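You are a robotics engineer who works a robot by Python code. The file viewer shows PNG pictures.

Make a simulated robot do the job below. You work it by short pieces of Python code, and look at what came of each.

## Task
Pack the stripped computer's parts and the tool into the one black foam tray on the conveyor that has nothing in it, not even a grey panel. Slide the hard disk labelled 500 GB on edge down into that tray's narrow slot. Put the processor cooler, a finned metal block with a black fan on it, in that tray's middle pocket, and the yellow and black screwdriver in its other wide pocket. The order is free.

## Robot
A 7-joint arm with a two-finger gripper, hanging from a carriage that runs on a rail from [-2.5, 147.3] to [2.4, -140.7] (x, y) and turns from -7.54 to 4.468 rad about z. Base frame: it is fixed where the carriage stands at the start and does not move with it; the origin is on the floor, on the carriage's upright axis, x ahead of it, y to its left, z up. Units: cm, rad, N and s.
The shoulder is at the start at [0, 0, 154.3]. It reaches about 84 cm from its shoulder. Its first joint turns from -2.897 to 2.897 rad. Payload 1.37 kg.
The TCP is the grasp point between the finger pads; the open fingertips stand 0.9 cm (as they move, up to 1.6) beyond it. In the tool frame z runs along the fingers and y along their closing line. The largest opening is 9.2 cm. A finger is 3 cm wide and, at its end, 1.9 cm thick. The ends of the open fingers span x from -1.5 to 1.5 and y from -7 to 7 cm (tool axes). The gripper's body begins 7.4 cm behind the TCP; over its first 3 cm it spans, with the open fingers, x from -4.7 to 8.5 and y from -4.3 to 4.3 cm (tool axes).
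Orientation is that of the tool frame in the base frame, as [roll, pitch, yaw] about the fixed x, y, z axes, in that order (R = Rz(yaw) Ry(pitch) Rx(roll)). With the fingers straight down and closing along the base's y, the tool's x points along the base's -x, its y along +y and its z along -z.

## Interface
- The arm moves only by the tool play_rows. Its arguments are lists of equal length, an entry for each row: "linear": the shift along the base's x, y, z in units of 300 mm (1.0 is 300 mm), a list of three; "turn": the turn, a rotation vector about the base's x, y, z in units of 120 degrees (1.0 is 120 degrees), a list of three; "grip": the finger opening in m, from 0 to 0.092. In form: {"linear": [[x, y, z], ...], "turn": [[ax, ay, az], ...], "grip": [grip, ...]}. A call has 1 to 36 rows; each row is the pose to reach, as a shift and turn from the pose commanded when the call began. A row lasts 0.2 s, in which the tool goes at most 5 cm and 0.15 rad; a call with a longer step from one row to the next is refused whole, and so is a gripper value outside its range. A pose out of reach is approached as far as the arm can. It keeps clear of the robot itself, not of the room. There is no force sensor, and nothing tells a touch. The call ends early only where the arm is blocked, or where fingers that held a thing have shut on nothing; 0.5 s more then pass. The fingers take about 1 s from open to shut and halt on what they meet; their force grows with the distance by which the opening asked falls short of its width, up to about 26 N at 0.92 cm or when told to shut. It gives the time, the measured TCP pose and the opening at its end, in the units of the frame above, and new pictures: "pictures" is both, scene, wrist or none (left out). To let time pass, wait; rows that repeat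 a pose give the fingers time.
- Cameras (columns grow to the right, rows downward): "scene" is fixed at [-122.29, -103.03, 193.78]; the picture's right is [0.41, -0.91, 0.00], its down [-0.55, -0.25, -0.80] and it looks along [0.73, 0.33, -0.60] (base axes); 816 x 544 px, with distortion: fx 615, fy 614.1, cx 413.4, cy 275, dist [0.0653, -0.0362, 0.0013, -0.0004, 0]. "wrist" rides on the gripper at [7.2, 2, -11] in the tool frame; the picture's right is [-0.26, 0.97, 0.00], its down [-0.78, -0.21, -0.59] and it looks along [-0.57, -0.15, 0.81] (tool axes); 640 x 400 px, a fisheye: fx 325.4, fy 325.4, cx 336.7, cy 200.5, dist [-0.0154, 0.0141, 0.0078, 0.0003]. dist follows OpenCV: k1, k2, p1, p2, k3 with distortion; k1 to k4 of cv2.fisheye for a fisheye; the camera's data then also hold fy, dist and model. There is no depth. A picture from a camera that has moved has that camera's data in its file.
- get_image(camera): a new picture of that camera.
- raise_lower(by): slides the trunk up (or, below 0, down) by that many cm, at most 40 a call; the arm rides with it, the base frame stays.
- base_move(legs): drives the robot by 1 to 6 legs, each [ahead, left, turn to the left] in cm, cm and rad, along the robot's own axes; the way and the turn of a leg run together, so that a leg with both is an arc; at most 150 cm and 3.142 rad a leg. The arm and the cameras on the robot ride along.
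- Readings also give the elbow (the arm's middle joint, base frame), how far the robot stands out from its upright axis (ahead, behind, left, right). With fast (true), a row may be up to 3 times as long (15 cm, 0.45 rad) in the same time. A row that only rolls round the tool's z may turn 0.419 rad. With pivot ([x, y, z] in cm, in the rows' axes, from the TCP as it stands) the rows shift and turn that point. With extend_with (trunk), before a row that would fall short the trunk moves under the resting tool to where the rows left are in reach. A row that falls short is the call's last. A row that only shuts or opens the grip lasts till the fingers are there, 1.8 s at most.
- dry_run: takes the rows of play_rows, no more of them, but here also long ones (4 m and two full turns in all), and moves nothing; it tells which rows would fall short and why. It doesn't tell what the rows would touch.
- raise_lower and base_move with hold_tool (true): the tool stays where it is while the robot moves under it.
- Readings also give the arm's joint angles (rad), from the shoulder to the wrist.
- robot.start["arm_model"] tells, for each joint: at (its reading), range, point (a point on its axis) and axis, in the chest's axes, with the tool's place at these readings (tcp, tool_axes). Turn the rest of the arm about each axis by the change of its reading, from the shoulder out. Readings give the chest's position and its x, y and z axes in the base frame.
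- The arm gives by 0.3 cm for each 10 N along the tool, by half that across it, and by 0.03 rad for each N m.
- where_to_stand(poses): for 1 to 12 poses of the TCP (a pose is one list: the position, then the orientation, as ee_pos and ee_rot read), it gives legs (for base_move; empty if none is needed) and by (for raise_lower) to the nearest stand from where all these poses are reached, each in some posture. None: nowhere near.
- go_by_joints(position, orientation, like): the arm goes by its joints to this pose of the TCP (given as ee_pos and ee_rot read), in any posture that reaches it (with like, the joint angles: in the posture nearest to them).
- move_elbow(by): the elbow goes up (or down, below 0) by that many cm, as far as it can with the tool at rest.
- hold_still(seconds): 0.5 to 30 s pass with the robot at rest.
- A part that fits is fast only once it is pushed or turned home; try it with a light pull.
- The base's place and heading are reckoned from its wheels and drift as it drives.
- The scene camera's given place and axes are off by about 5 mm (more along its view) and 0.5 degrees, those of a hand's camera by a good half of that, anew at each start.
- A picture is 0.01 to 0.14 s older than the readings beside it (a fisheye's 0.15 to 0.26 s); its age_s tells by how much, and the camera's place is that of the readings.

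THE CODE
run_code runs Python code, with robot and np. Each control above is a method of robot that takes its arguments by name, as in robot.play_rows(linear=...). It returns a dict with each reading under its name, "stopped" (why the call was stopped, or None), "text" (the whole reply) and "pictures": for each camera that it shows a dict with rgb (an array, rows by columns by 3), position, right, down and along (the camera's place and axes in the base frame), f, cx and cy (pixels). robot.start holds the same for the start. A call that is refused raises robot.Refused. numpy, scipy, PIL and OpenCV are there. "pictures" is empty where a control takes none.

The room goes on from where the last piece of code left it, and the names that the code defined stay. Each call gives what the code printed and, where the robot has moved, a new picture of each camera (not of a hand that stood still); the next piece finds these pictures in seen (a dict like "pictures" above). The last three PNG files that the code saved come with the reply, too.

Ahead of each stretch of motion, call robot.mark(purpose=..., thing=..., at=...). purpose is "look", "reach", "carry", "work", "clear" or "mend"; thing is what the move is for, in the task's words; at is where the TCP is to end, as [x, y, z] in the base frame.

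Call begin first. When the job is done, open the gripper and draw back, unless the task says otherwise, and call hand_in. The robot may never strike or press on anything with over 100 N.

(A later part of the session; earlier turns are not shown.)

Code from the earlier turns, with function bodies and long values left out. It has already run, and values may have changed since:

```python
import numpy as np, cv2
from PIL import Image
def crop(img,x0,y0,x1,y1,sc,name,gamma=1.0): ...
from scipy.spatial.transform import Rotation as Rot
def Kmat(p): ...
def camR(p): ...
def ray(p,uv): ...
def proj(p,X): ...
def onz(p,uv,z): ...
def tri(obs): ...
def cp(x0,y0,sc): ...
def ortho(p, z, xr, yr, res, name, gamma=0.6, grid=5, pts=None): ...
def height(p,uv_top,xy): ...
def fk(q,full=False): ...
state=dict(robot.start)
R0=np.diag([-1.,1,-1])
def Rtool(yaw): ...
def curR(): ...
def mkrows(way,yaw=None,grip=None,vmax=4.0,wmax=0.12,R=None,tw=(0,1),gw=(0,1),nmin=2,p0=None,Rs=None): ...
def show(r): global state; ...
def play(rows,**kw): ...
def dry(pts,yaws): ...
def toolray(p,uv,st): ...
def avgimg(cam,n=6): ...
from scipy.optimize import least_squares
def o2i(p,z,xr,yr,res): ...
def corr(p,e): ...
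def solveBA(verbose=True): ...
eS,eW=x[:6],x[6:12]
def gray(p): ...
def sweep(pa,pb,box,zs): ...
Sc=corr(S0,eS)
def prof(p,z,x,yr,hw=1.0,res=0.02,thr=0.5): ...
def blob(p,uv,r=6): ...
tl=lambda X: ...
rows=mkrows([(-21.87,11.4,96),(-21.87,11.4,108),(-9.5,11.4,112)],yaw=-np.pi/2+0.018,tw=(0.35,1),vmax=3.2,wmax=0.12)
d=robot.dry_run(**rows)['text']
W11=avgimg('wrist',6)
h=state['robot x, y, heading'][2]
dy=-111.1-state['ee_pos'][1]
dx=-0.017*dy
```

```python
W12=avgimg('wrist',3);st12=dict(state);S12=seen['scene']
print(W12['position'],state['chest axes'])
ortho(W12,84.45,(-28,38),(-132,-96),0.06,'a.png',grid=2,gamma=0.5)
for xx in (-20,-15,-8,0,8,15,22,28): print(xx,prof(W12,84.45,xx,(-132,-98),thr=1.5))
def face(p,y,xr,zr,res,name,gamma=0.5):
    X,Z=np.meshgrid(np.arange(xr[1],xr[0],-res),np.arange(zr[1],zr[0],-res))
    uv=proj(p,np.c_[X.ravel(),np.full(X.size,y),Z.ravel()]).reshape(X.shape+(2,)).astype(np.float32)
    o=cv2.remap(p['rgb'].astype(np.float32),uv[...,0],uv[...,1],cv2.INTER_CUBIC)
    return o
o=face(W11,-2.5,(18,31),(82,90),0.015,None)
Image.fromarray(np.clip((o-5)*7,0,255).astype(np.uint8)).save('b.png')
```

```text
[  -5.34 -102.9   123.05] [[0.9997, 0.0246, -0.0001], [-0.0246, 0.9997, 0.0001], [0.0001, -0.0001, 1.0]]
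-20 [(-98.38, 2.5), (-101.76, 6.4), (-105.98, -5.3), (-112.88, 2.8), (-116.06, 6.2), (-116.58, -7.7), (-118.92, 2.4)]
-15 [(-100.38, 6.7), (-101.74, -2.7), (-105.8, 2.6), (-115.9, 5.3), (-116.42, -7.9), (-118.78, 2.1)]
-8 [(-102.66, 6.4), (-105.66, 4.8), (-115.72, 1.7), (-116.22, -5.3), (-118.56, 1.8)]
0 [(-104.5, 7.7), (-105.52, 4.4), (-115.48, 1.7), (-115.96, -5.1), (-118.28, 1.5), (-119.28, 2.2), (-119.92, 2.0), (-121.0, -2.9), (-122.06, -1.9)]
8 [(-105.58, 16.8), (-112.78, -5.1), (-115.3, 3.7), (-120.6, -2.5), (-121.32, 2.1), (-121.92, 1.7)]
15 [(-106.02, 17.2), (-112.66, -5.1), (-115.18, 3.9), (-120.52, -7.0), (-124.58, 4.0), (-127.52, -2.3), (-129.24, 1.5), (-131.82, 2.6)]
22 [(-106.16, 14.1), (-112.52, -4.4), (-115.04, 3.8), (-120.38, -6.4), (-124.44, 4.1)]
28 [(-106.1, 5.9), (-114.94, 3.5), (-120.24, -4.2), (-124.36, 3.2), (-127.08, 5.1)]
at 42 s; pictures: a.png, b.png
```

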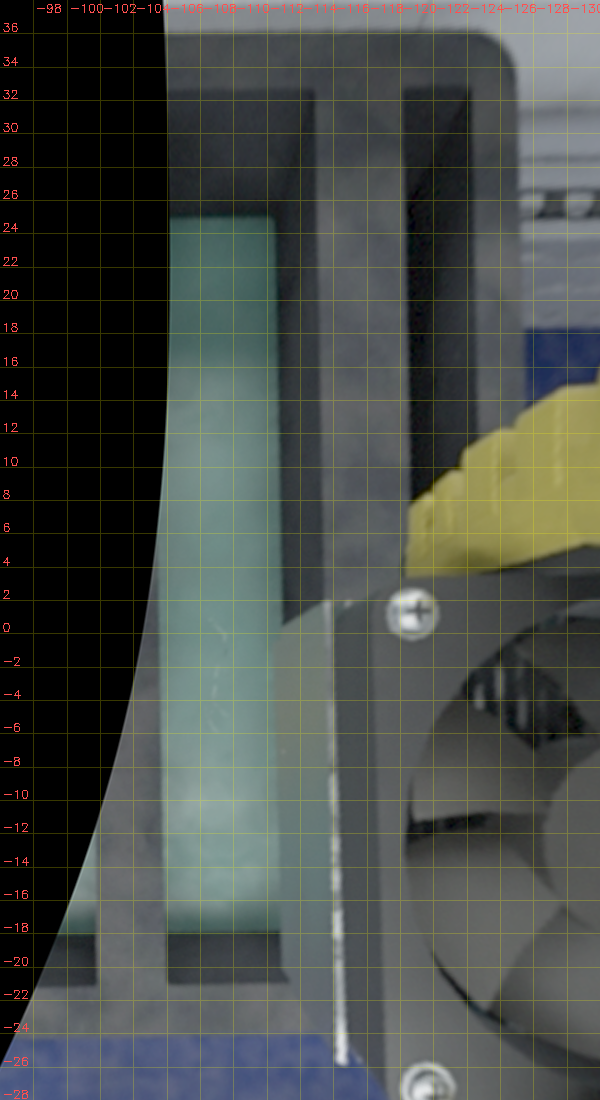

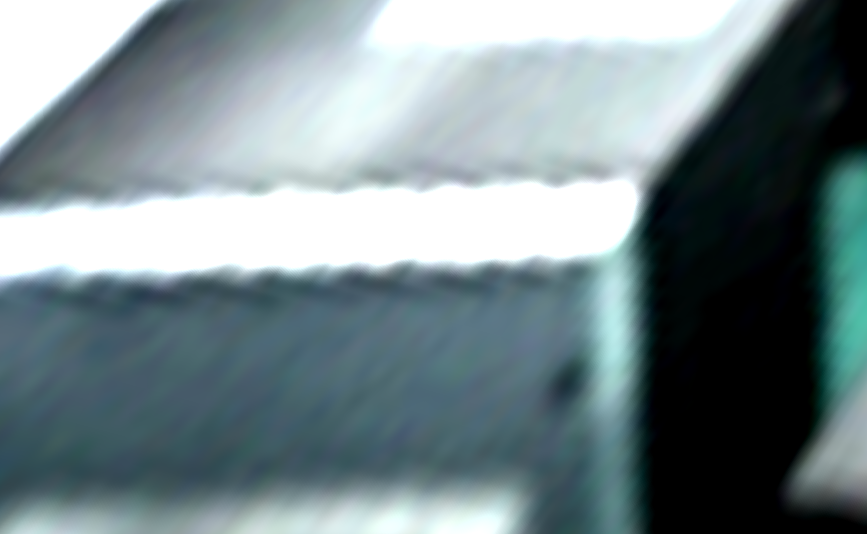

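```python
crop(W12['rgb'],195,50,455,210,4.5,'a.png',0.45)
S12a=avgimg('scene',6);crop(S12a['rgb'],630,220,730,330,10,'b.png',0.55)
Rt=curR();tc=np.array(state['ee_pos'])
def tool_z(p,uv,st,z):
    o,d=toolray(p,uv,st);return o+d*(z-o[2])/d[2]
for z in (-1.5,-1.7,-1.9):
    A=np.array([tool_z(W12,uv,state,z) for uv in [(219.5,173),(418,122.5),(288,295.5)]]);print(z,A.round(2).tolist(),np.linalg.norm(A[0]-A[1]),np.linalg.norm(A[0]-A[2]))
for z in (-0.3,0,0.3): print('sinktop',tool_z(W12,(419,87),state,z),tool_z(W12,(215,139),state,z))
for z in (2.4,2.7,3.0,3.3): print('foot',tool_z(W12,(402,65),state,z))
```

```text
-1.5 [[2.78, -3.55, -1.5], [2.81, 3.51, -1.5], [-4.38, -3.58, -1.5]] 7.056905383467908 7.157863549879867
-1.7 [[2.88, -3.43, -1.7], [2.9, 3.48, -1.7], [-4.13, -3.47, -1.7]] 6.909111645474853 7.007955431151324
-1.9 [[2.97, -3.32, -1.9], [2.99, 3.44, -1.9], [-3.89, -3.35, -1.9]] 6.761317907481797 6.858047312422783
sinktop [ 3.58  3.95 -0.3 ] [ 3.66 -3.75 -0.3 ]
sinktop [3.48 4.   0.  ] [ 3.56 -3.91  0.  ]
sinktop [3.38 4.06 0.3 ] [ 3.46 -4.07  0.3 ]
foot [3.79 3.89 2.4 ]
foot [3.71 3.94 2.7 ]
foot [3.63 3.98 3.  ]
foot [3.56 4.02 3.3 ]
at 42 s; pictures: a.png, b.png
```

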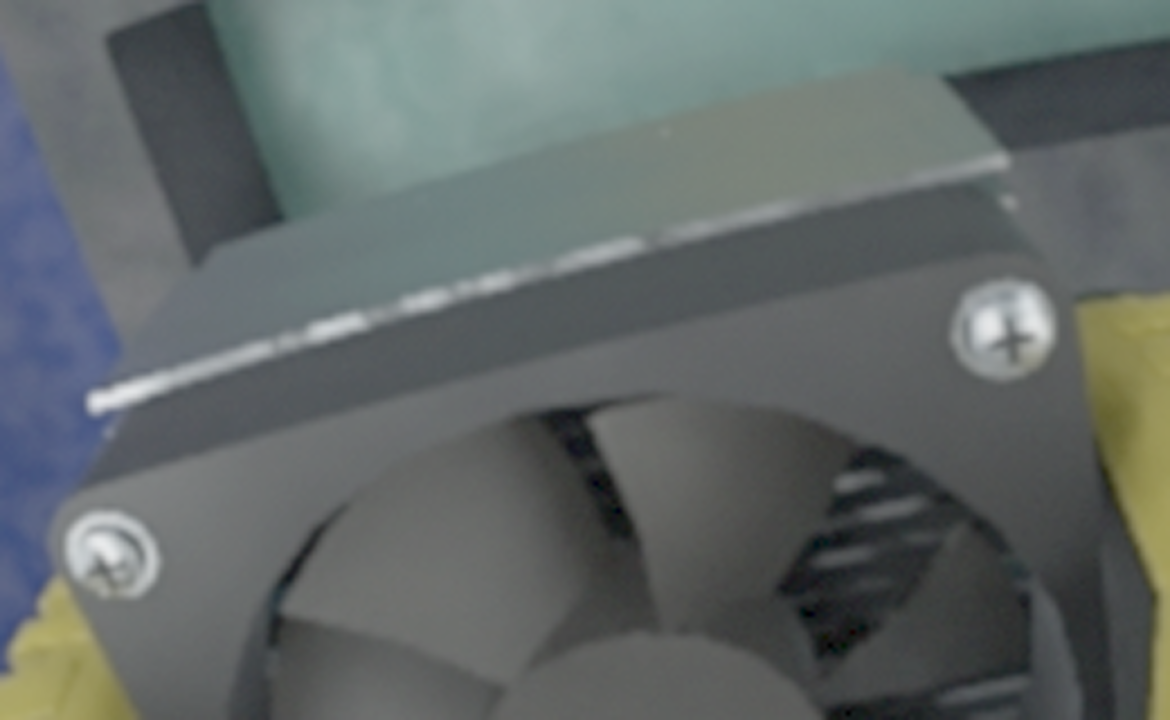

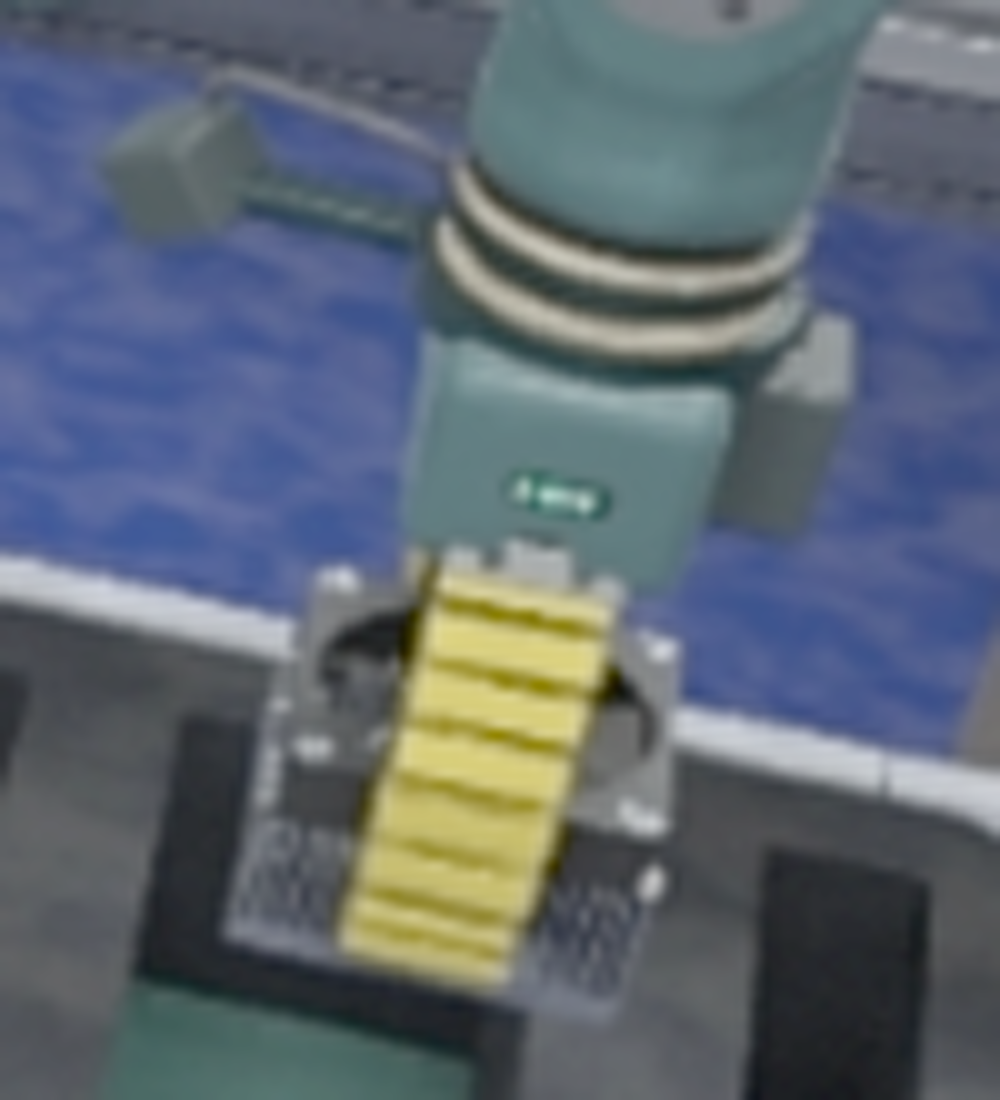

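```python
wq=cp(195,50,4.5);sr=cp(630,220,10)
a=3.19
obj=np.array([[a,-a,0],[a,a,0],[-a,-a,0],[-a,a,0]]);uvs=np.array([wq(110,556),wq(1004,330),(288,295.5),(433.5,268)])
def f(x): return (proj(W12,(Rot.from_rotvec(x[:3]).apply(obj)+x[3:])@Rt.T+tc)-uvs).ravel()
so=least_squares(f,[0,0,0,0,0,-2]);print(np.degrees(so.x[:3]),so.x[3:],so.fun)
xo=so.x
def toW(P): return (Rot.from_rotvec(xo[:3]).apply(P)+xo[3:])@Rt.T+tc
Sq=corr(S12a,eS)
def g(x):
    off=np.r_[0,x[:2]];hx,hy,z1,z2=x[2:]
    Ps=toW(np.array([[a,-a,0],[-a,-a,0],[a,a,0],[-a,a,0],[hx,-hy,z2],[-hx,-hy,z2],[hx,-hy,z1],[-hx,-hy,z1]]))+off
    us=np.array([sr(312,745),sr(641,817),sr(338,577),sr(660,648),sr(222,941),sr(612,1026),sr(264,805),sr(655,890)])
    Pw=toW(np.array([[hx,hy,z1],[hx,-hy,z1],[hx,hy,z2],[hx,-hy,z2]]));uw=np.array([wq(1008,156),wq(88,398),wq(935,62),wq(212,247)])
    return np.r_[(proj(Sq,Ps)-us).ravel()*2,(proj(W12,Pw)-uw).ravel()]
s2=least_squares(g,[0,0,3.8,3.8,1.7,4.5]);print(s2.x,s2.fun)
print('foot centre',toW(np.array([0,0,s2.x[5]])),tc)
```

```text
[ 0.73 -0.54  0.25] [ 0.    0.15 -2.41] [ 0.29  0.04 -0.25  0.3  -0.93 -0.    0.89 -0.38]
[-0.16  0.79  3.82  3.69  1.62  5.2 ] [-0.75 -1.19  1.24 -0.65 -0.16 -1.16  0.83 -1.57 -0.91  0.41  0.4   1.89
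 -1.76  0.63  0.85  1.81 -1.03  0.78 -0.61  1.42 -4.58  0.3  -3.52  2.35]
foot centre [  -7.06 -110.26  109.23] [  -7.14 -110.21  112.02]
at 42 s; pictures: none, as the robot has not moved
```

```python
robot.mark(purpose="carry",thing="processor cooler",at=[-7.1,-110.55,77.3])
rows=mkrows([(-7.1,-110.55,100),(-7.1,-110.55,90),(-7.1,-110.55,77.3)],yaw=-np.pi/2+0.018,vmax=3.2,tw=(0,.5))
# a softer landing
L=np.array(rows['linear']);last=L[-1].copy();z=L[:,2]*30+state['ee_pos'][2]
keep=z>84;tail=[82.0,79.8,78.4,77.6,77.3]
for k in rows: rows[k]=[v for v,m in zip(rows[k],keep) if m]
for t in tail:
    rows['linear'].append([last[0],last[1],(t-state['ee_pos'][2])/30]);rows['turn'].append(rows['turn'][-1]);rows['grip'].append(0.0)
print(np.array(rows['linear'])[:,2]*30+state['ee_pos'][2])
d=robot.dry_run(**rows)['text'];print(d)
if d.startswith('every'): r=play(rows)
```

```text
[111.47 109.81 107.06 103.96 100.86  97.76  94.66  91.56  88.46  85.36
  82.    79.8   78.4   77.6   77.3 ]
every row is in reach
{'stopped': None, 'clock': 45.7, 'ee_pos': [-7.15, -110.66, 77.29], 'ee_rot': [-3.14, -0.002, 1.592], 'opening': 7.52, 'joint angles': [1.716, 0.079, -0.082, 0.784, 0.0, -0.78, -0.141], 'elbow': [1.06, -93.28, 122.67], 'robot x, y, heading': [1.44, -88.65, 0.025], 'chest position': [1.56, -88.76, 153.9]}
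at 46 s; pictures: scene, wrist
```

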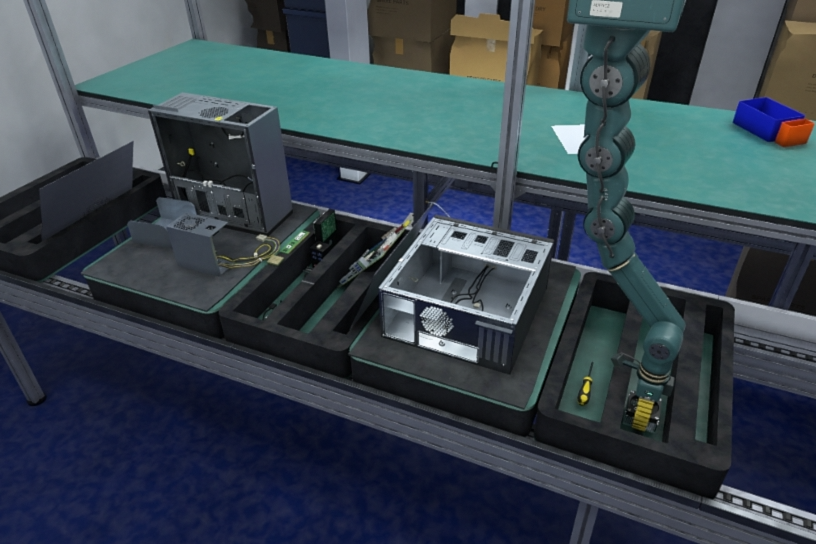

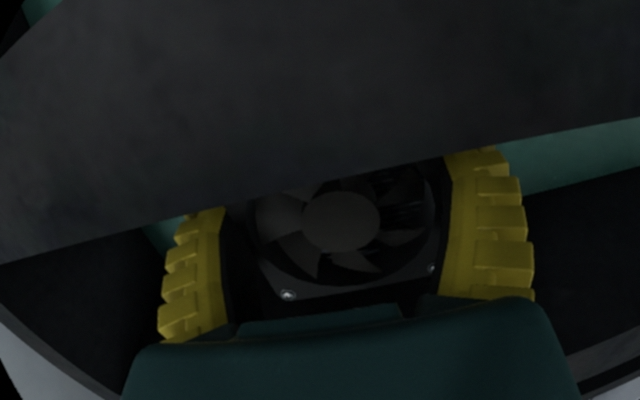

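```python
W13=avgimg('wrist',4);print(W13['position'])
for xx in (-10,-7,-4,0,5,10): print(xx,'top',prof(W13,84.4,xx,(-128,-100),thr=0.8,hw=.5))
for xx in (2,6): print(xx,'floor',prof(W13,74.6,xx,(-120,-106),thr=1.5,hw=.5))
S13=avgimg('scene',4);crop(S13['rgb'],600,360,690,450,10,'a.png',0.6)
```

```text
[  -5.39 -103.38   88.45]
-10 top [(-101.44, 8.2), (-101.82, 7.6), (-105.92, -6.2), (-106.88, 3.4), (-107.3, 4.6), (-107.8, -1.6), (-109.36, -3.7), (-109.88, 1.6), (-110.3, 1.5), (-114.6, -14.1)]
-7 top [(-102.88, 7.9), (-105.88, -1.4), (-106.24, 1.6), (-106.72, -2.8), (-107.3, -2.2), (-108.16, 3.5), (-108.48, -9.0), (-109.08, 7.3), (-109.66, -2.1), (-110.24, 2.0), (-115.28, -7.4)]
-4 top [(-103.66, 12.6), (-105.8, 4.1), (-106.1, 1.8), (-106.62, 1.5), (-108.62, -1.0), (-109.46, -3.5), (-110.2, 1.6), (-116.84, -3.8)]
0 top [(-105.76, 1.6), (-106.86, -3.2), (-107.12, 1.0), (-120.66, -2.9)]
5 top [(-116.88, 2.2), (-120.62, -3.5), (-124.3, 1.8), (-125.68, -3.2)]
10 top [(-124.56, 2.8), (-126.9, 2.4)]
2 floor [(-111.62, 6.4), (-113.82, -2.2), (-115.0, 1.9), (-115.94, -1.7)]
6 floor [(-111.54, 6.5), (-115.4, -6.8)]
at 46 s; pictures: a.png
```

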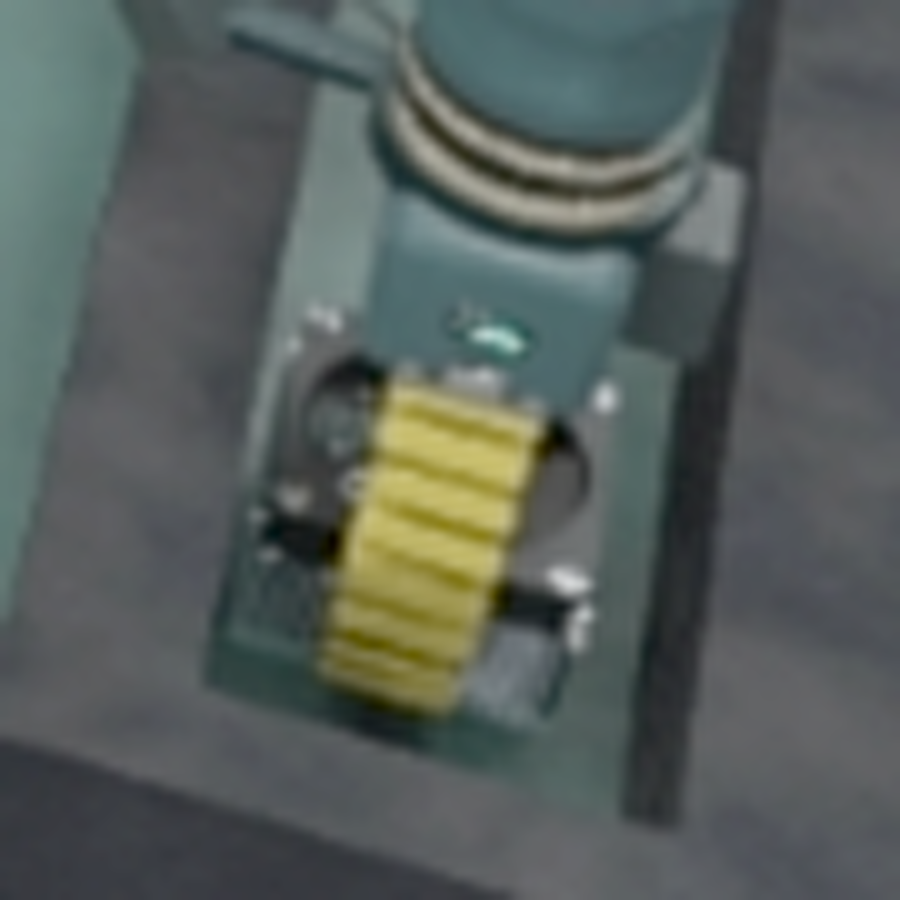

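```python
robot.mark(purpose="clear",thing="processor cooler",at=[-7.1,-110.6,84.3])
r=play(dict(linear=[[0,0,0]],turn=[[0,0,0]],grip=[0.092]),pictures='wrist')
Image.fromarray(r['pictures']['wrist']['rgb']).save('a.png')
assert r['opening']>8.9
r=show(robot.raise_lower(by=7))
```

```text
{'stopped': None, 'clock': 46.8, 'ee_pos': [-6.99, -110.57, 77.22], 'ee_rot': [-3.14, -0.002, 1.592], 'opening': 9.21, 'joint angles': [1.712, 0.082, -0.086, 0.777, 0.0, -0.775, -0.138], 'elbow': [0.87, -93.63, 123.23], 'robot x, y, heading': [1.44, -88.65, 0.025], 'chest position': [1.56, -88.76, 153.9]}
{'stopped': None, 'clock': 48.2, 'ee_pos': [-7.19, -110.58, 84.18], 'ee_rot': [-3.14, -0.002, 1.592], 'opening': 9.21, 'joint angles': [1.714, 0.082, -0.082, 0.773, 0.0, -0.775, -0.14], 'elbow': [1.14, -93.99, 129.79], 'robot x, y, heading': [1.44, -88.65, 0.025], 'chest position': [1.64, -88.86, 160.9]}
at 48 s; pictures: scene, wrist, a.png
```

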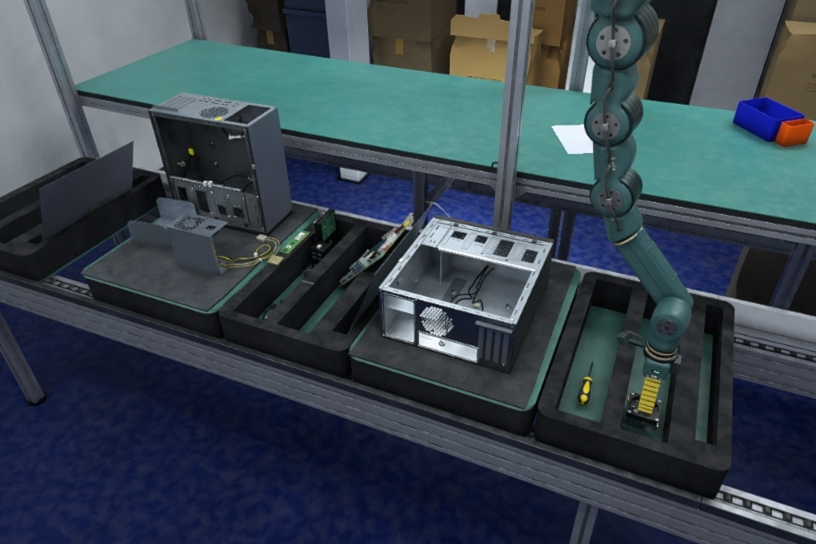

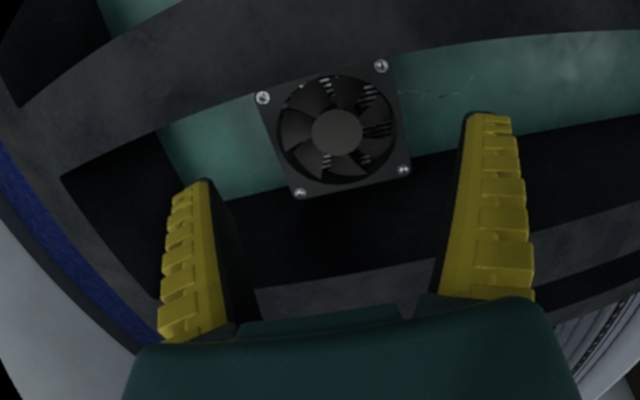

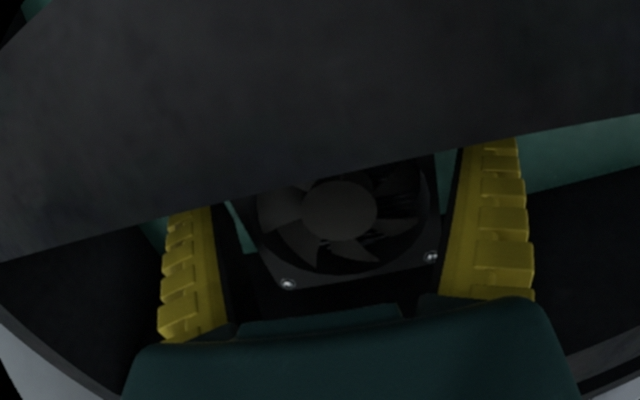

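```python
W14=seen['wrist']
for z in (78.8,79.1,79.4):
    B=onz(W14,[(263,97.5),(381,66),(404,170.5),(300,193)],z);print(z,np.linalg.norm(B-np.roll(B,1,0),axis=1),B.mean(0))
robot.mark(purpose="reach",thing="hard disk labelled 500 GB",at=[25,-3.3,87])
rows=mkrows([(-7.15,-110.6,95),(10,-113,105),(24,-103,111),(24.5,-91,111)],yaw=0.018,grip=6.2,tw=(0.2,1),gw=(0.25,0.8),vmax=4.3,wmax=0.14)
d=robot.dry_run(**rows)['text'];print(len(rows['grip']),d)
print(np.c_[np.array(rows['linear'])*30+state['ee_pos'],np.array(rows['turn'])[:,2]*120][:7])
if d.startswith('every'):
    r=play(rows)
    if r['stopped'] is None and r['ee_pos'][2]>110:
        h=state['robot x, y, heading'][2];dy=-3.0-state['ee_pos'][1];dx=-0.017*dy
        r=show(robot.base_move(legs=[[float(dx*np.cos(h)+dy*np.sin(h)),float(-dx*np.sin(h)+dy*np.cos(h)),0]]))
```

```text
78.8 [6.35 6.32 6.41 6.43] [  -7.09 -110.59   78.8 ]
79.1 [6.23 6.2  6.29 6.31] [  -7.06 -110.46   79.1 ]
79.4 [6.11 6.09 6.17 6.19] [  -7.03 -110.33   79.4 ]
21 every row is in reach
[[  -7.19 -110.58   84.58    0.  ]
 [  -7.13 -110.59   85.79    0.  ]
 [  -6.91 -110.62   87.8     0.  ]
 [  -6.28 -110.72   90.54    0.  ]
 [  -4.97 -110.9    93.64    0.59]
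 [  -3.03 -111.18   96.39    2.87]
 [  -0.56 -111.52   98.68    6.65]]
{'stopped': None, 'clock': 52.8, 'ee_pos': [24.51, -91.11, 111.15], 'ee_rot': [3.139, -0.001, -3.13], 'opening': 6.21, 'joint angles': [-0.143, -0.588, 0.466, 1.861, 0.002, -1.738, 0.155], 'elbow': [-5.21, -90.21, 131.97], 'robot x, y, heading': [1.44, -88.65, 0.025], 'chest position': [1.64, -88.86, 160.9]}
{'stopped': None, 'clock': 57.5, 'ee_pos': [23.0, -3.27, 111.13], 'ee_rot': [3.139, 0.0, -3.122], 'opening': 6.21, 'joint angles': [-0.141, -0.586, 0.466, 1.861, 0.003, -1.738, 0.154], 'elbow': [-6.92, -2.1, 131.93], 'robot x, y, heading': [0.05, -1.53, 0.029], 'chest position': [0.06, -1.07, 160.95]}
at 57 s; pictures: scene, wrist
```

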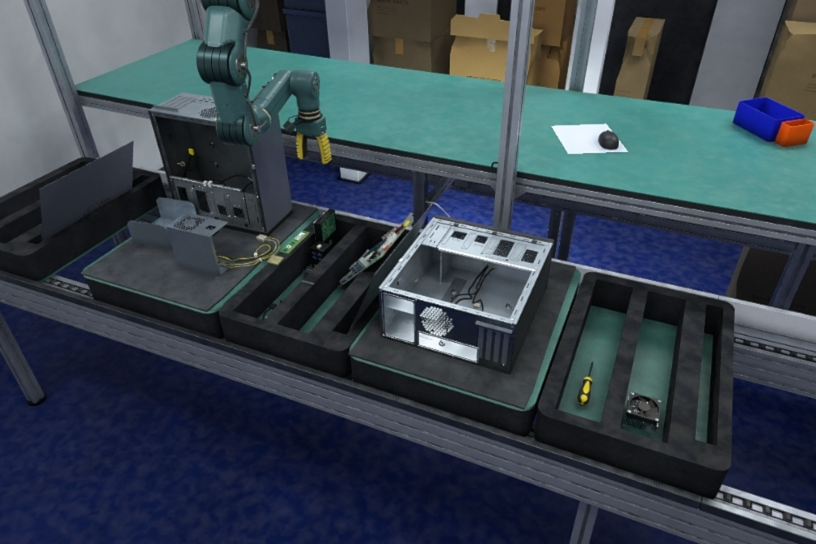

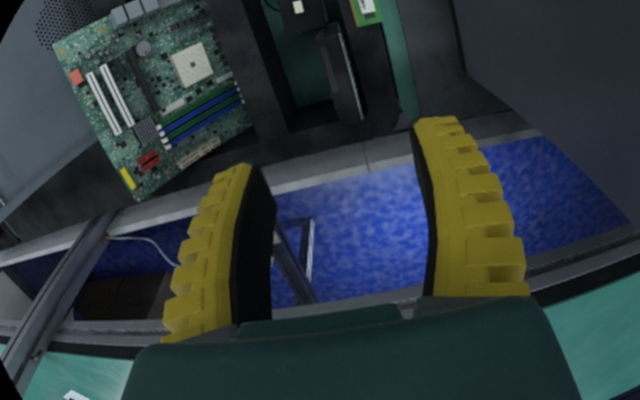

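```python
W15=avgimg('wrist',5);st15=dict(state);print(W15['position'])
crop(W15['rgb'],265,0,420,145,7,'a.png',0.45)
ortho(W15,89.2,(15,34),(-12,6),0.02,'b.png',grid=1,gamma=0.45)
w11=cp(490,70,8)
print(onz(W11,[w11(648,458),w11(1040,382),w11(640,588)],89.2))
o=face(W11,-1.6,(19.5,33),(80,90),0.015,None).mean(2)
Image.fromarray(np.clip((o-15)*7,0,255).astype(np.uint8)).save('c.png')
for xx in (21.5,25,29): print(xx,prof(W15,89.2,xx,(-8,2),thr=0.8))
print('case foot',onz(W15,(467,75),85.1))
```

```text
[ 15.81  -1.48 122.19]
[[19.56 -1.06 89.2 ]
 [29.2  -0.84 89.2 ]
 [19.73 -3.59 89.2 ]]
21.5 [(-1.26, -3.5), (-1.78, 11.1), (-2.16, -9.3), (-3.66, 2.6), (-4.28, -2.3)]
25 [(-1.2, -3.7), (-1.68, 13.7), (-2.1, -8.9), (-2.4, 0.8), (-3.62, 1.1), (-4.28, -2.5)]
29 [(-1.18, -2.1), (-1.66, 7.0), (-2.04, -4.5), (-4.38, -1.1)]
case foot [27.78 11.88 85.1 ]
at 57 s; pictures: a.png, b.png, c.png
```

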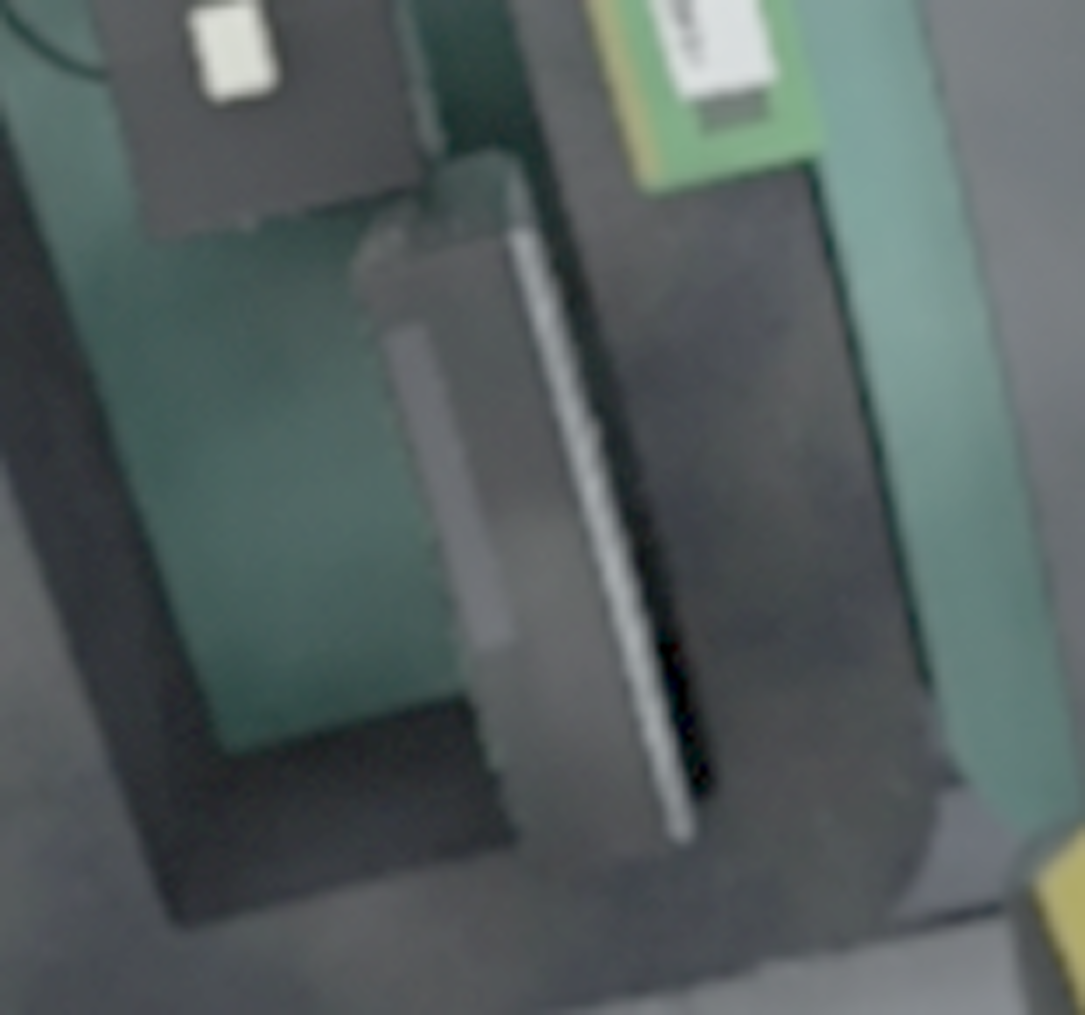

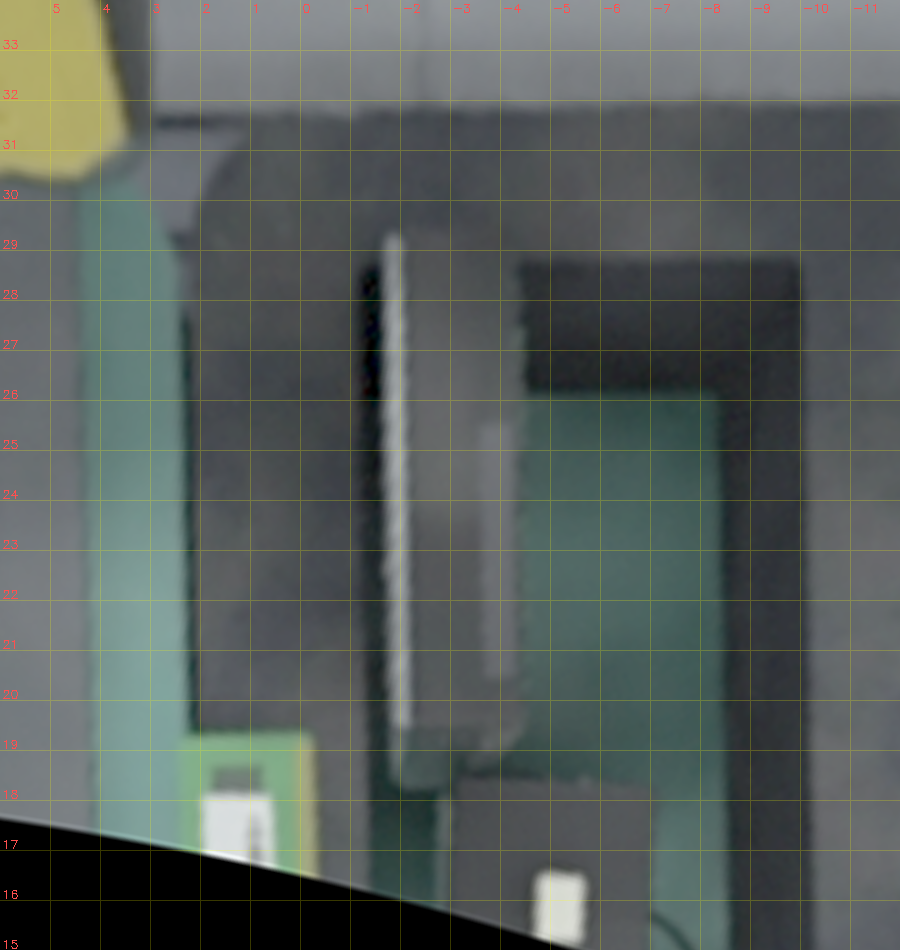

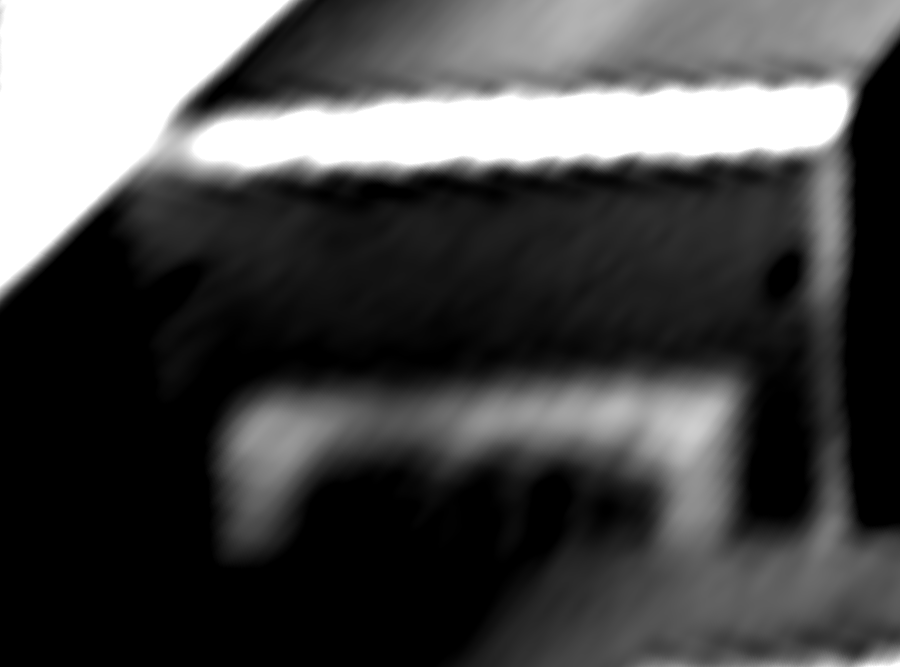

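```python
robot.mark(purpose="reach",thing="hard disk labelled 500 GB",at=[24.5,-3.05,86.6])
r=play(mkrows([(24.5,-3.05,102),(24.5,-3.05,92)],yaw=0.018,vmax=3.6))
```

```text
{'stopped': None, 'clock': 59.5, 'ee_pos': [24.37, -3.05, 92.14], 'ee_rot': [3.139, 0.0, -3.122], 'opening': 6.21, 'joint angles': [-0.138, -0.225, 0.152, 1.206, 0.003, -1.133, 0.15], 'elbow': [-1.18, -1.34, 129.84], 'robot x, y, heading': [0.05, -1.51, 0.029], 'chest position': [0.06, -1.05, 160.95]}
at 59 s; pictures: scene, wrist
```

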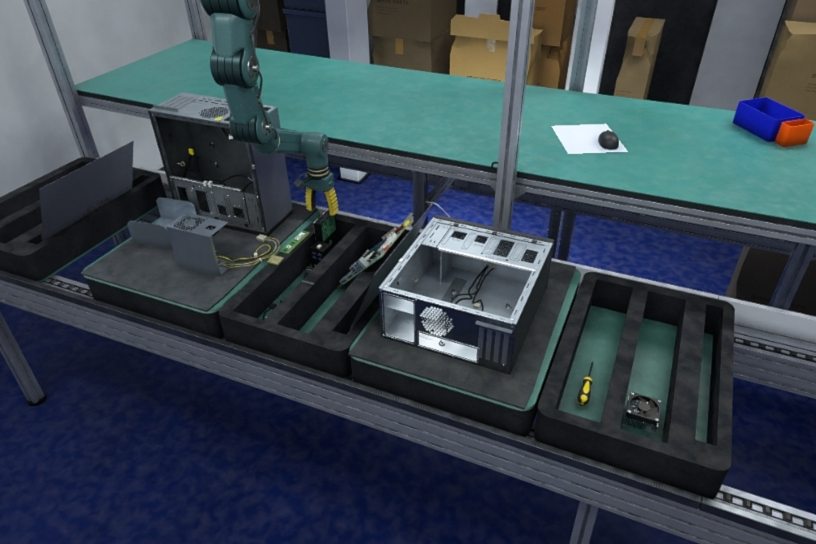

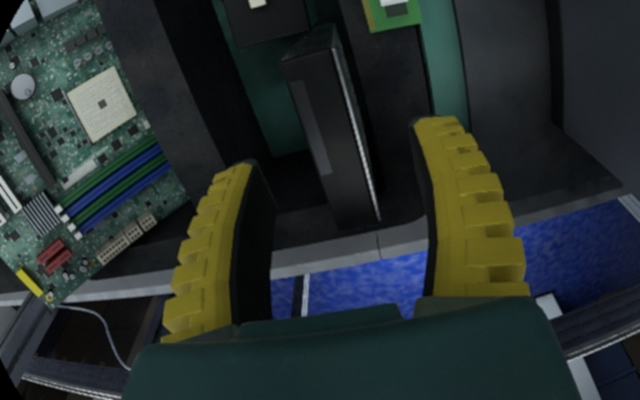

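```python
W16=avgimg('wrist',5);st16=dict(state);print(W16['position'])
crop(W16['rgb'],250,10,430,245,4.5,'a.png',0.45)
w15=cp(265,0,7)
for z in (88.4,88.7,89,89.3):
    A=onz(W15,[w15(530,228),w15(695,840),w15(355,268),w15(420,322),w15(515,638)],z);B=onz(W16,[(338,45.5),(381,219),(281,60),(302,80),(331.5,172)],z)
    print(z,np.linalg.norm(A[0]-A[1]).round(2),np.linalg.norm(B[0]-B[1]).round(2),A[:,:2].round(2).tolist(),B[:,:2].round(2).tolist())
ortho(W16,89,(15,34),(-12,6),0.02,'b.png',grid=1,gamma=0.45)
for xx in (20.2,22,25,28.5): print(xx,prof(W16,89,xx,(-8,2),thr=0.8,hw=.4))
t,R=fk(state['joint angles']);Cx=np.array(state['chest axes']).T;print(Cx@t+state['chest position'],Rot.from_matrix(Cx@R@R0.T).as_rotvec().round(4).tolist())
```

```text
[ 17.2   -1.24 103.16]
88.4 10.1 10.16 [[19.57, -1.9], [29.67, -1.7], [19.52, -4.48], [20.56, -3.78], [25.71, -3.66]] [[19.4, -1.68], [29.56, -1.62], [19.36, -4.33], [20.56, -3.68], [25.73, -3.63]]
88.7 10.01 9.95 [[19.53, -1.89], [29.55, -1.7], [19.48, -4.45], [20.51, -3.76], [25.63, -3.64]] [[19.35, -1.67], [29.3, -1.61], [19.32, -4.27], [20.49, -3.63], [25.56, -3.58]]
89 9.92 9.75 [[19.5, -1.89], [29.42, -1.69], [19.45, -4.43], [20.47, -3.74], [25.54, -3.62]] [[19.31, -1.66], [29.05, -1.6], [19.27, -4.21], [20.42, -3.58], [25.38, -3.53]]
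89.3 9.83 9.54 [[19.47, -1.89], [29.3, -1.69], [19.42, -4.4], [20.43, -3.72], [25.45, -3.6]] [[19.26, -1.65], [28.8, -1.59], [19.23, -4.14], [20.35, -3.53], [25.21, -3.48]]
20.2 [(1.9, -8.5), (1.72, 5.4), (-1.12, -6.6), (-1.5, 10.6), (-1.78, 6.9), (-1.98, -13.7), (-2.2, 1.7), (-4.34, 1.2), (-6.24, -6.4)]
22 [(1.94, -5.1), (1.76, 6.0), (-1.08, -4.8), (-1.46, 9.8), (-1.76, 11.8), (-1.96, -17.0), (-2.16, 1.9), (-3.54, 3.5), (-4.16, -4.0), (-4.34, 2.3), (-6.2, -7.0)]
25 [(1.12, -10.7), (0.62, -3.8), (-1.04, -4.3), (-1.5, 12.7), (-1.68, 16.6), (-1.9, -17.6), (-2.12, 2.1), (-3.5, 4.2), (-4.2, -11.2), (-6.96, 3.7), (-7.16, -2.3), (-7.88, 2.3)]
28.5 [(1.52, -11.3), (1.08, 1.3), (0.86, -2.1), (-1.62, 12.0), (-1.84, -12.7), (-2.06, 0.9), (-4.18, 2.5), (-7.08, -0.9), (-7.86, -1.5)]
[24.48 -2.96 92.11] [0.0026, 0.0006, 0.0175]
at 59 s; pictures: a.png, b.png
```

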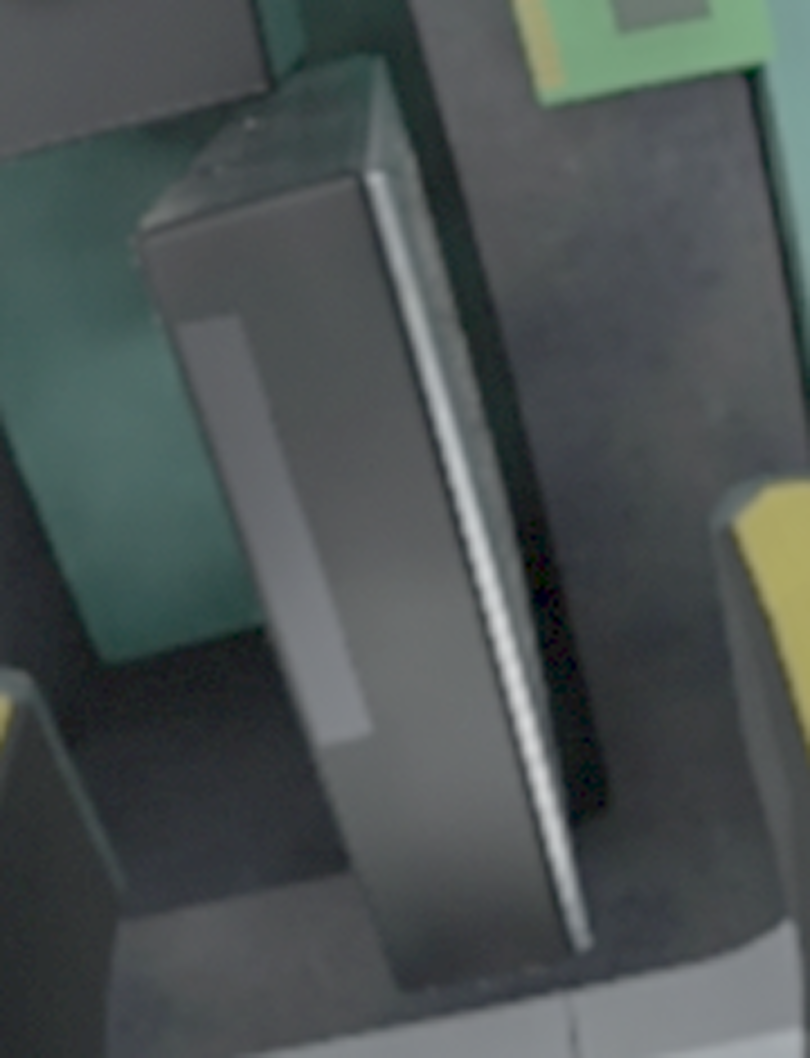

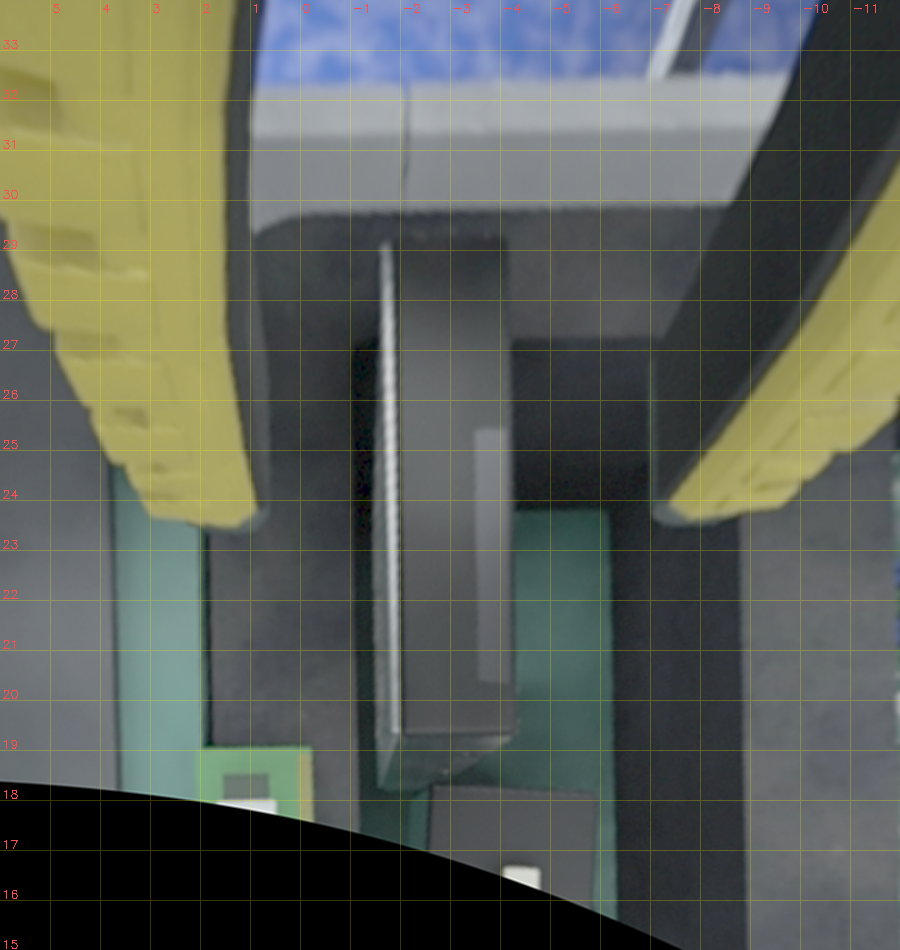

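```python
r=play(mkrows([(24.45,-3.1,86.6)],grip=5.4,vmax=2.5))
r=play(dict(linear=[[0,0,0]],turn=[[0,0,0]],grip=[0.0]))
```

```text
{'stopped': None, 'clock': 60.7, 'ee_pos': [24.31, -3.09, 86.54], 'ee_rot': [-3.136, -0.002, -3.125], 'opening': 5.4, 'joint angles': [-0.141, -0.016, 0.016, 0.895, -0.005, -0.895, 0.159], 'elbow': [3.23, -0.47, 129.71], 'robot x, y, heading': [0.05, -1.51, 0.029], 'chest position': [0.06, -1.05, 160.95]}
{'stopped': None, 'clock': 61.5, 'ee_pos': [24.56, -3.11, 86.69], 'ee_rot': [-3.136, -0.002, -3.125], 'opening': 1.67, 'joint angles': [-0.141, -0.026, 0.023, 0.909, -0.005, -0.906, 0.159], 'elbow': [2.91, -0.72, 129.68], 'robot x, y, heading': [0.05, -1.51, 0.029], 'chest position': [0.05, -1.05, 160.96]}
at 61 s; pictures: scene, wrist
```

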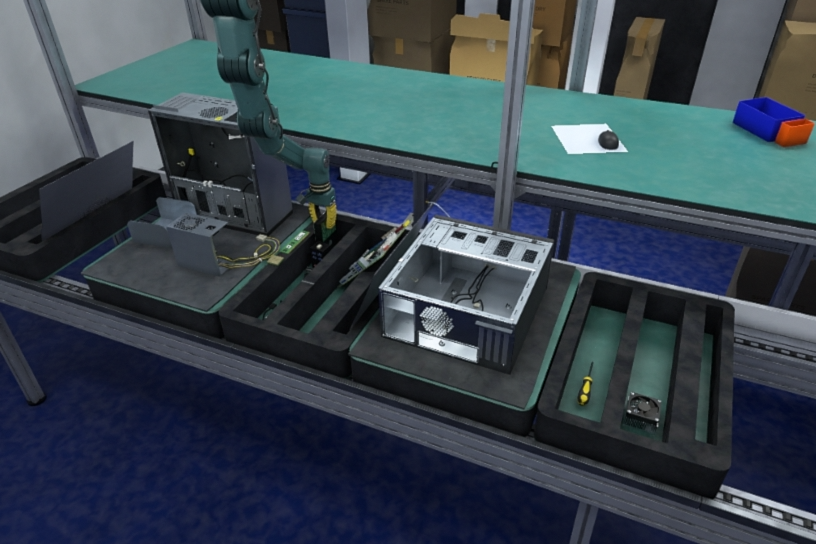

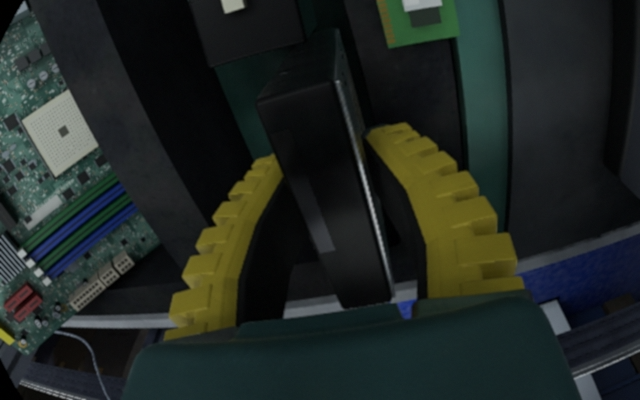

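```python
W17=avgimg('wrist',4);st17=dict(state)
for xx in (18,20): print(xx,prof(W17,84.7,xx,(-18,6),thr=1.5,hw=.4))
for xx in (18,20): print(xx,prof(W15,84.7,xx,(-18,6),thr=1.5,hw=.4))
robot.mark(purpose="carry",thing="hard disk labelled 500 GB",at=[15,-123,86.5])
rows=mkrows([(24.7,-3.12,96),(24.7,-3.12,106),(24.7,-3.12,118),(13,-19,121.5)],vmax=3.0)
d=robot.dry_run(**rows)['text'];print(len(rows['grip']),d)
if d.startswith('every'): r=play(rows)
```

```text
18 [(2.64, 4.3), (1.08, -6.5), (0.46, 2.7), (0.1, -7.8), (-1.1, -7.0), (-2.32, 1.7), (-2.78, -2.7), (-2.96, 4.0), (-7.08, -6.4), (-11.14, 8.2), (-15.14, 12.9), (-16.84, -5.2), (-17.64, 5.0)]
20 [(5.38, -6.8), (5.1, 7.8), (3.0, -9.2), (2.66, 4.5), (0.16, -1.7), (-1.04, -7.2), (-1.52, 8.0), (-2.14, -4.2), (-6.9, -6.4), (-11.1, 7.7), (-15.12, 6.3)]
18 [(4.8, 2.5), (2.44, 7.9), (1.42, -1.5), (0.82, -8.3), (0.3, 2.0), (-0.14, -7.1), (-1.34, -5.7), (-2.9, 5.4), (-3.24, -2.9), (-9.46, -5.2), (-11.42, 5.5), (-16.74, 3.9), (-17.74, 7.1)]
20 [(4.88, 2.5), (2.76, -7.6), (2.46, 2.1), (-1.3, -5.5), (-1.84, 8.5), (-2.28, -5.9), (-4.88, -1.5), (-9.4, -2.9), (-11.38, 5.0), (-16.24, 2.2), (-17.74, 5.7)]
21 every row is in reach
{'stopped': None, 'clock': 66.1, 'ee_pos': [12.9, -18.96, 121.15], 'ee_rot': [3.141, 0.002, -3.125], 'opening': 1.44, 'joint angles': [0.693, -0.74, 0.766, 2.0, 0.0, -2.026, -0.681], 'elbow': [-5.2, 2.9, 133.59], 'robot x, y, heading': [0.05, -1.51, 0.029], 'chest position': [0.06, -1.04, 160.95]}
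at 66 s; pictures: scene, wrist
```

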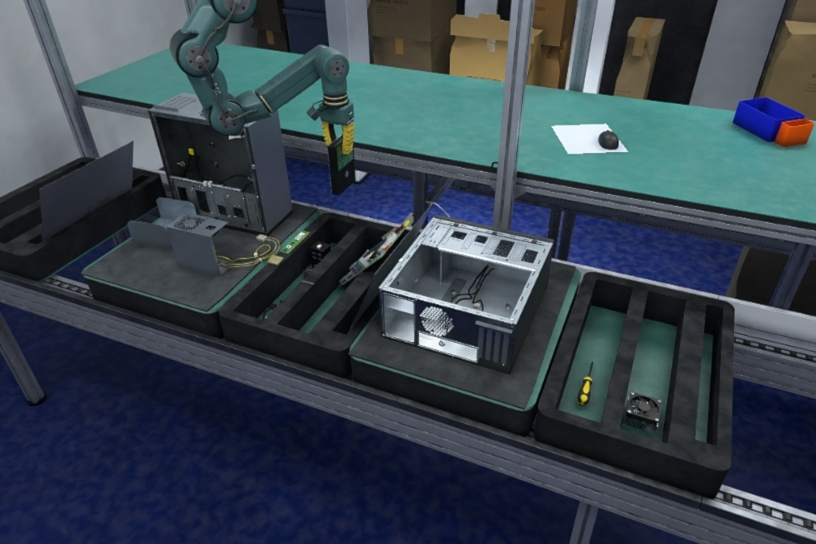

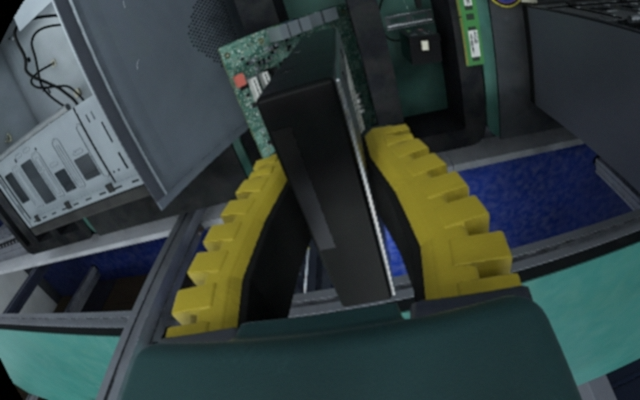

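```python
W18=avgimg('wrist',6);st18=dict(state);S18=avgimg('scene',4)
crop(S18['rgb'],310,110,375,205,11,'a.png',0.55)
crop(W18['rgb'],245,15,415,320,3.6,'b.png',0.5)
Rt=curR();tc=np.array(state['ee_pos'])
ims=[]
for yy in (1.3,1.4):
    X,Z=np.meshgrid(np.arange(-5.5,5.5,0.025),np.arange(-2,13,0.025))
    uv=proj(W18,np.c_[X.ravel(),np.full(X.size,yy),Z.ravel()]@Rt.T+tc).reshape(X.shape+(2,)).astype(np.float32)
    ims.append(cv2.remap(W18['rgb'],uv[...,0],uv[...,1],cv2.INTER_CUBIC))
Image.fromarray(np.clip(np.hstack(ims)*2.0,0,255).astype(np.uint8)).save('c.png')
print([((proj(Sc,np.array(q)@Rt.T+tc)+.5-[310,110])*11).round(0) for q in [(5.1,-1.3,-1.9),(5.1,-1.3,12),(-5.1,-1.3,12),(5.1,1.3,12)]])
print(robot.get_image(camera='wrist').keys())
```

```text
[array([275., 432.]), array([319., 937.]), array([507., 763.]), array([230., 917.])]
dict_keys(['stopped', 'text', 'taken', 'pictures'])
at 66 s; pictures: a.png, b.png, c.png
```

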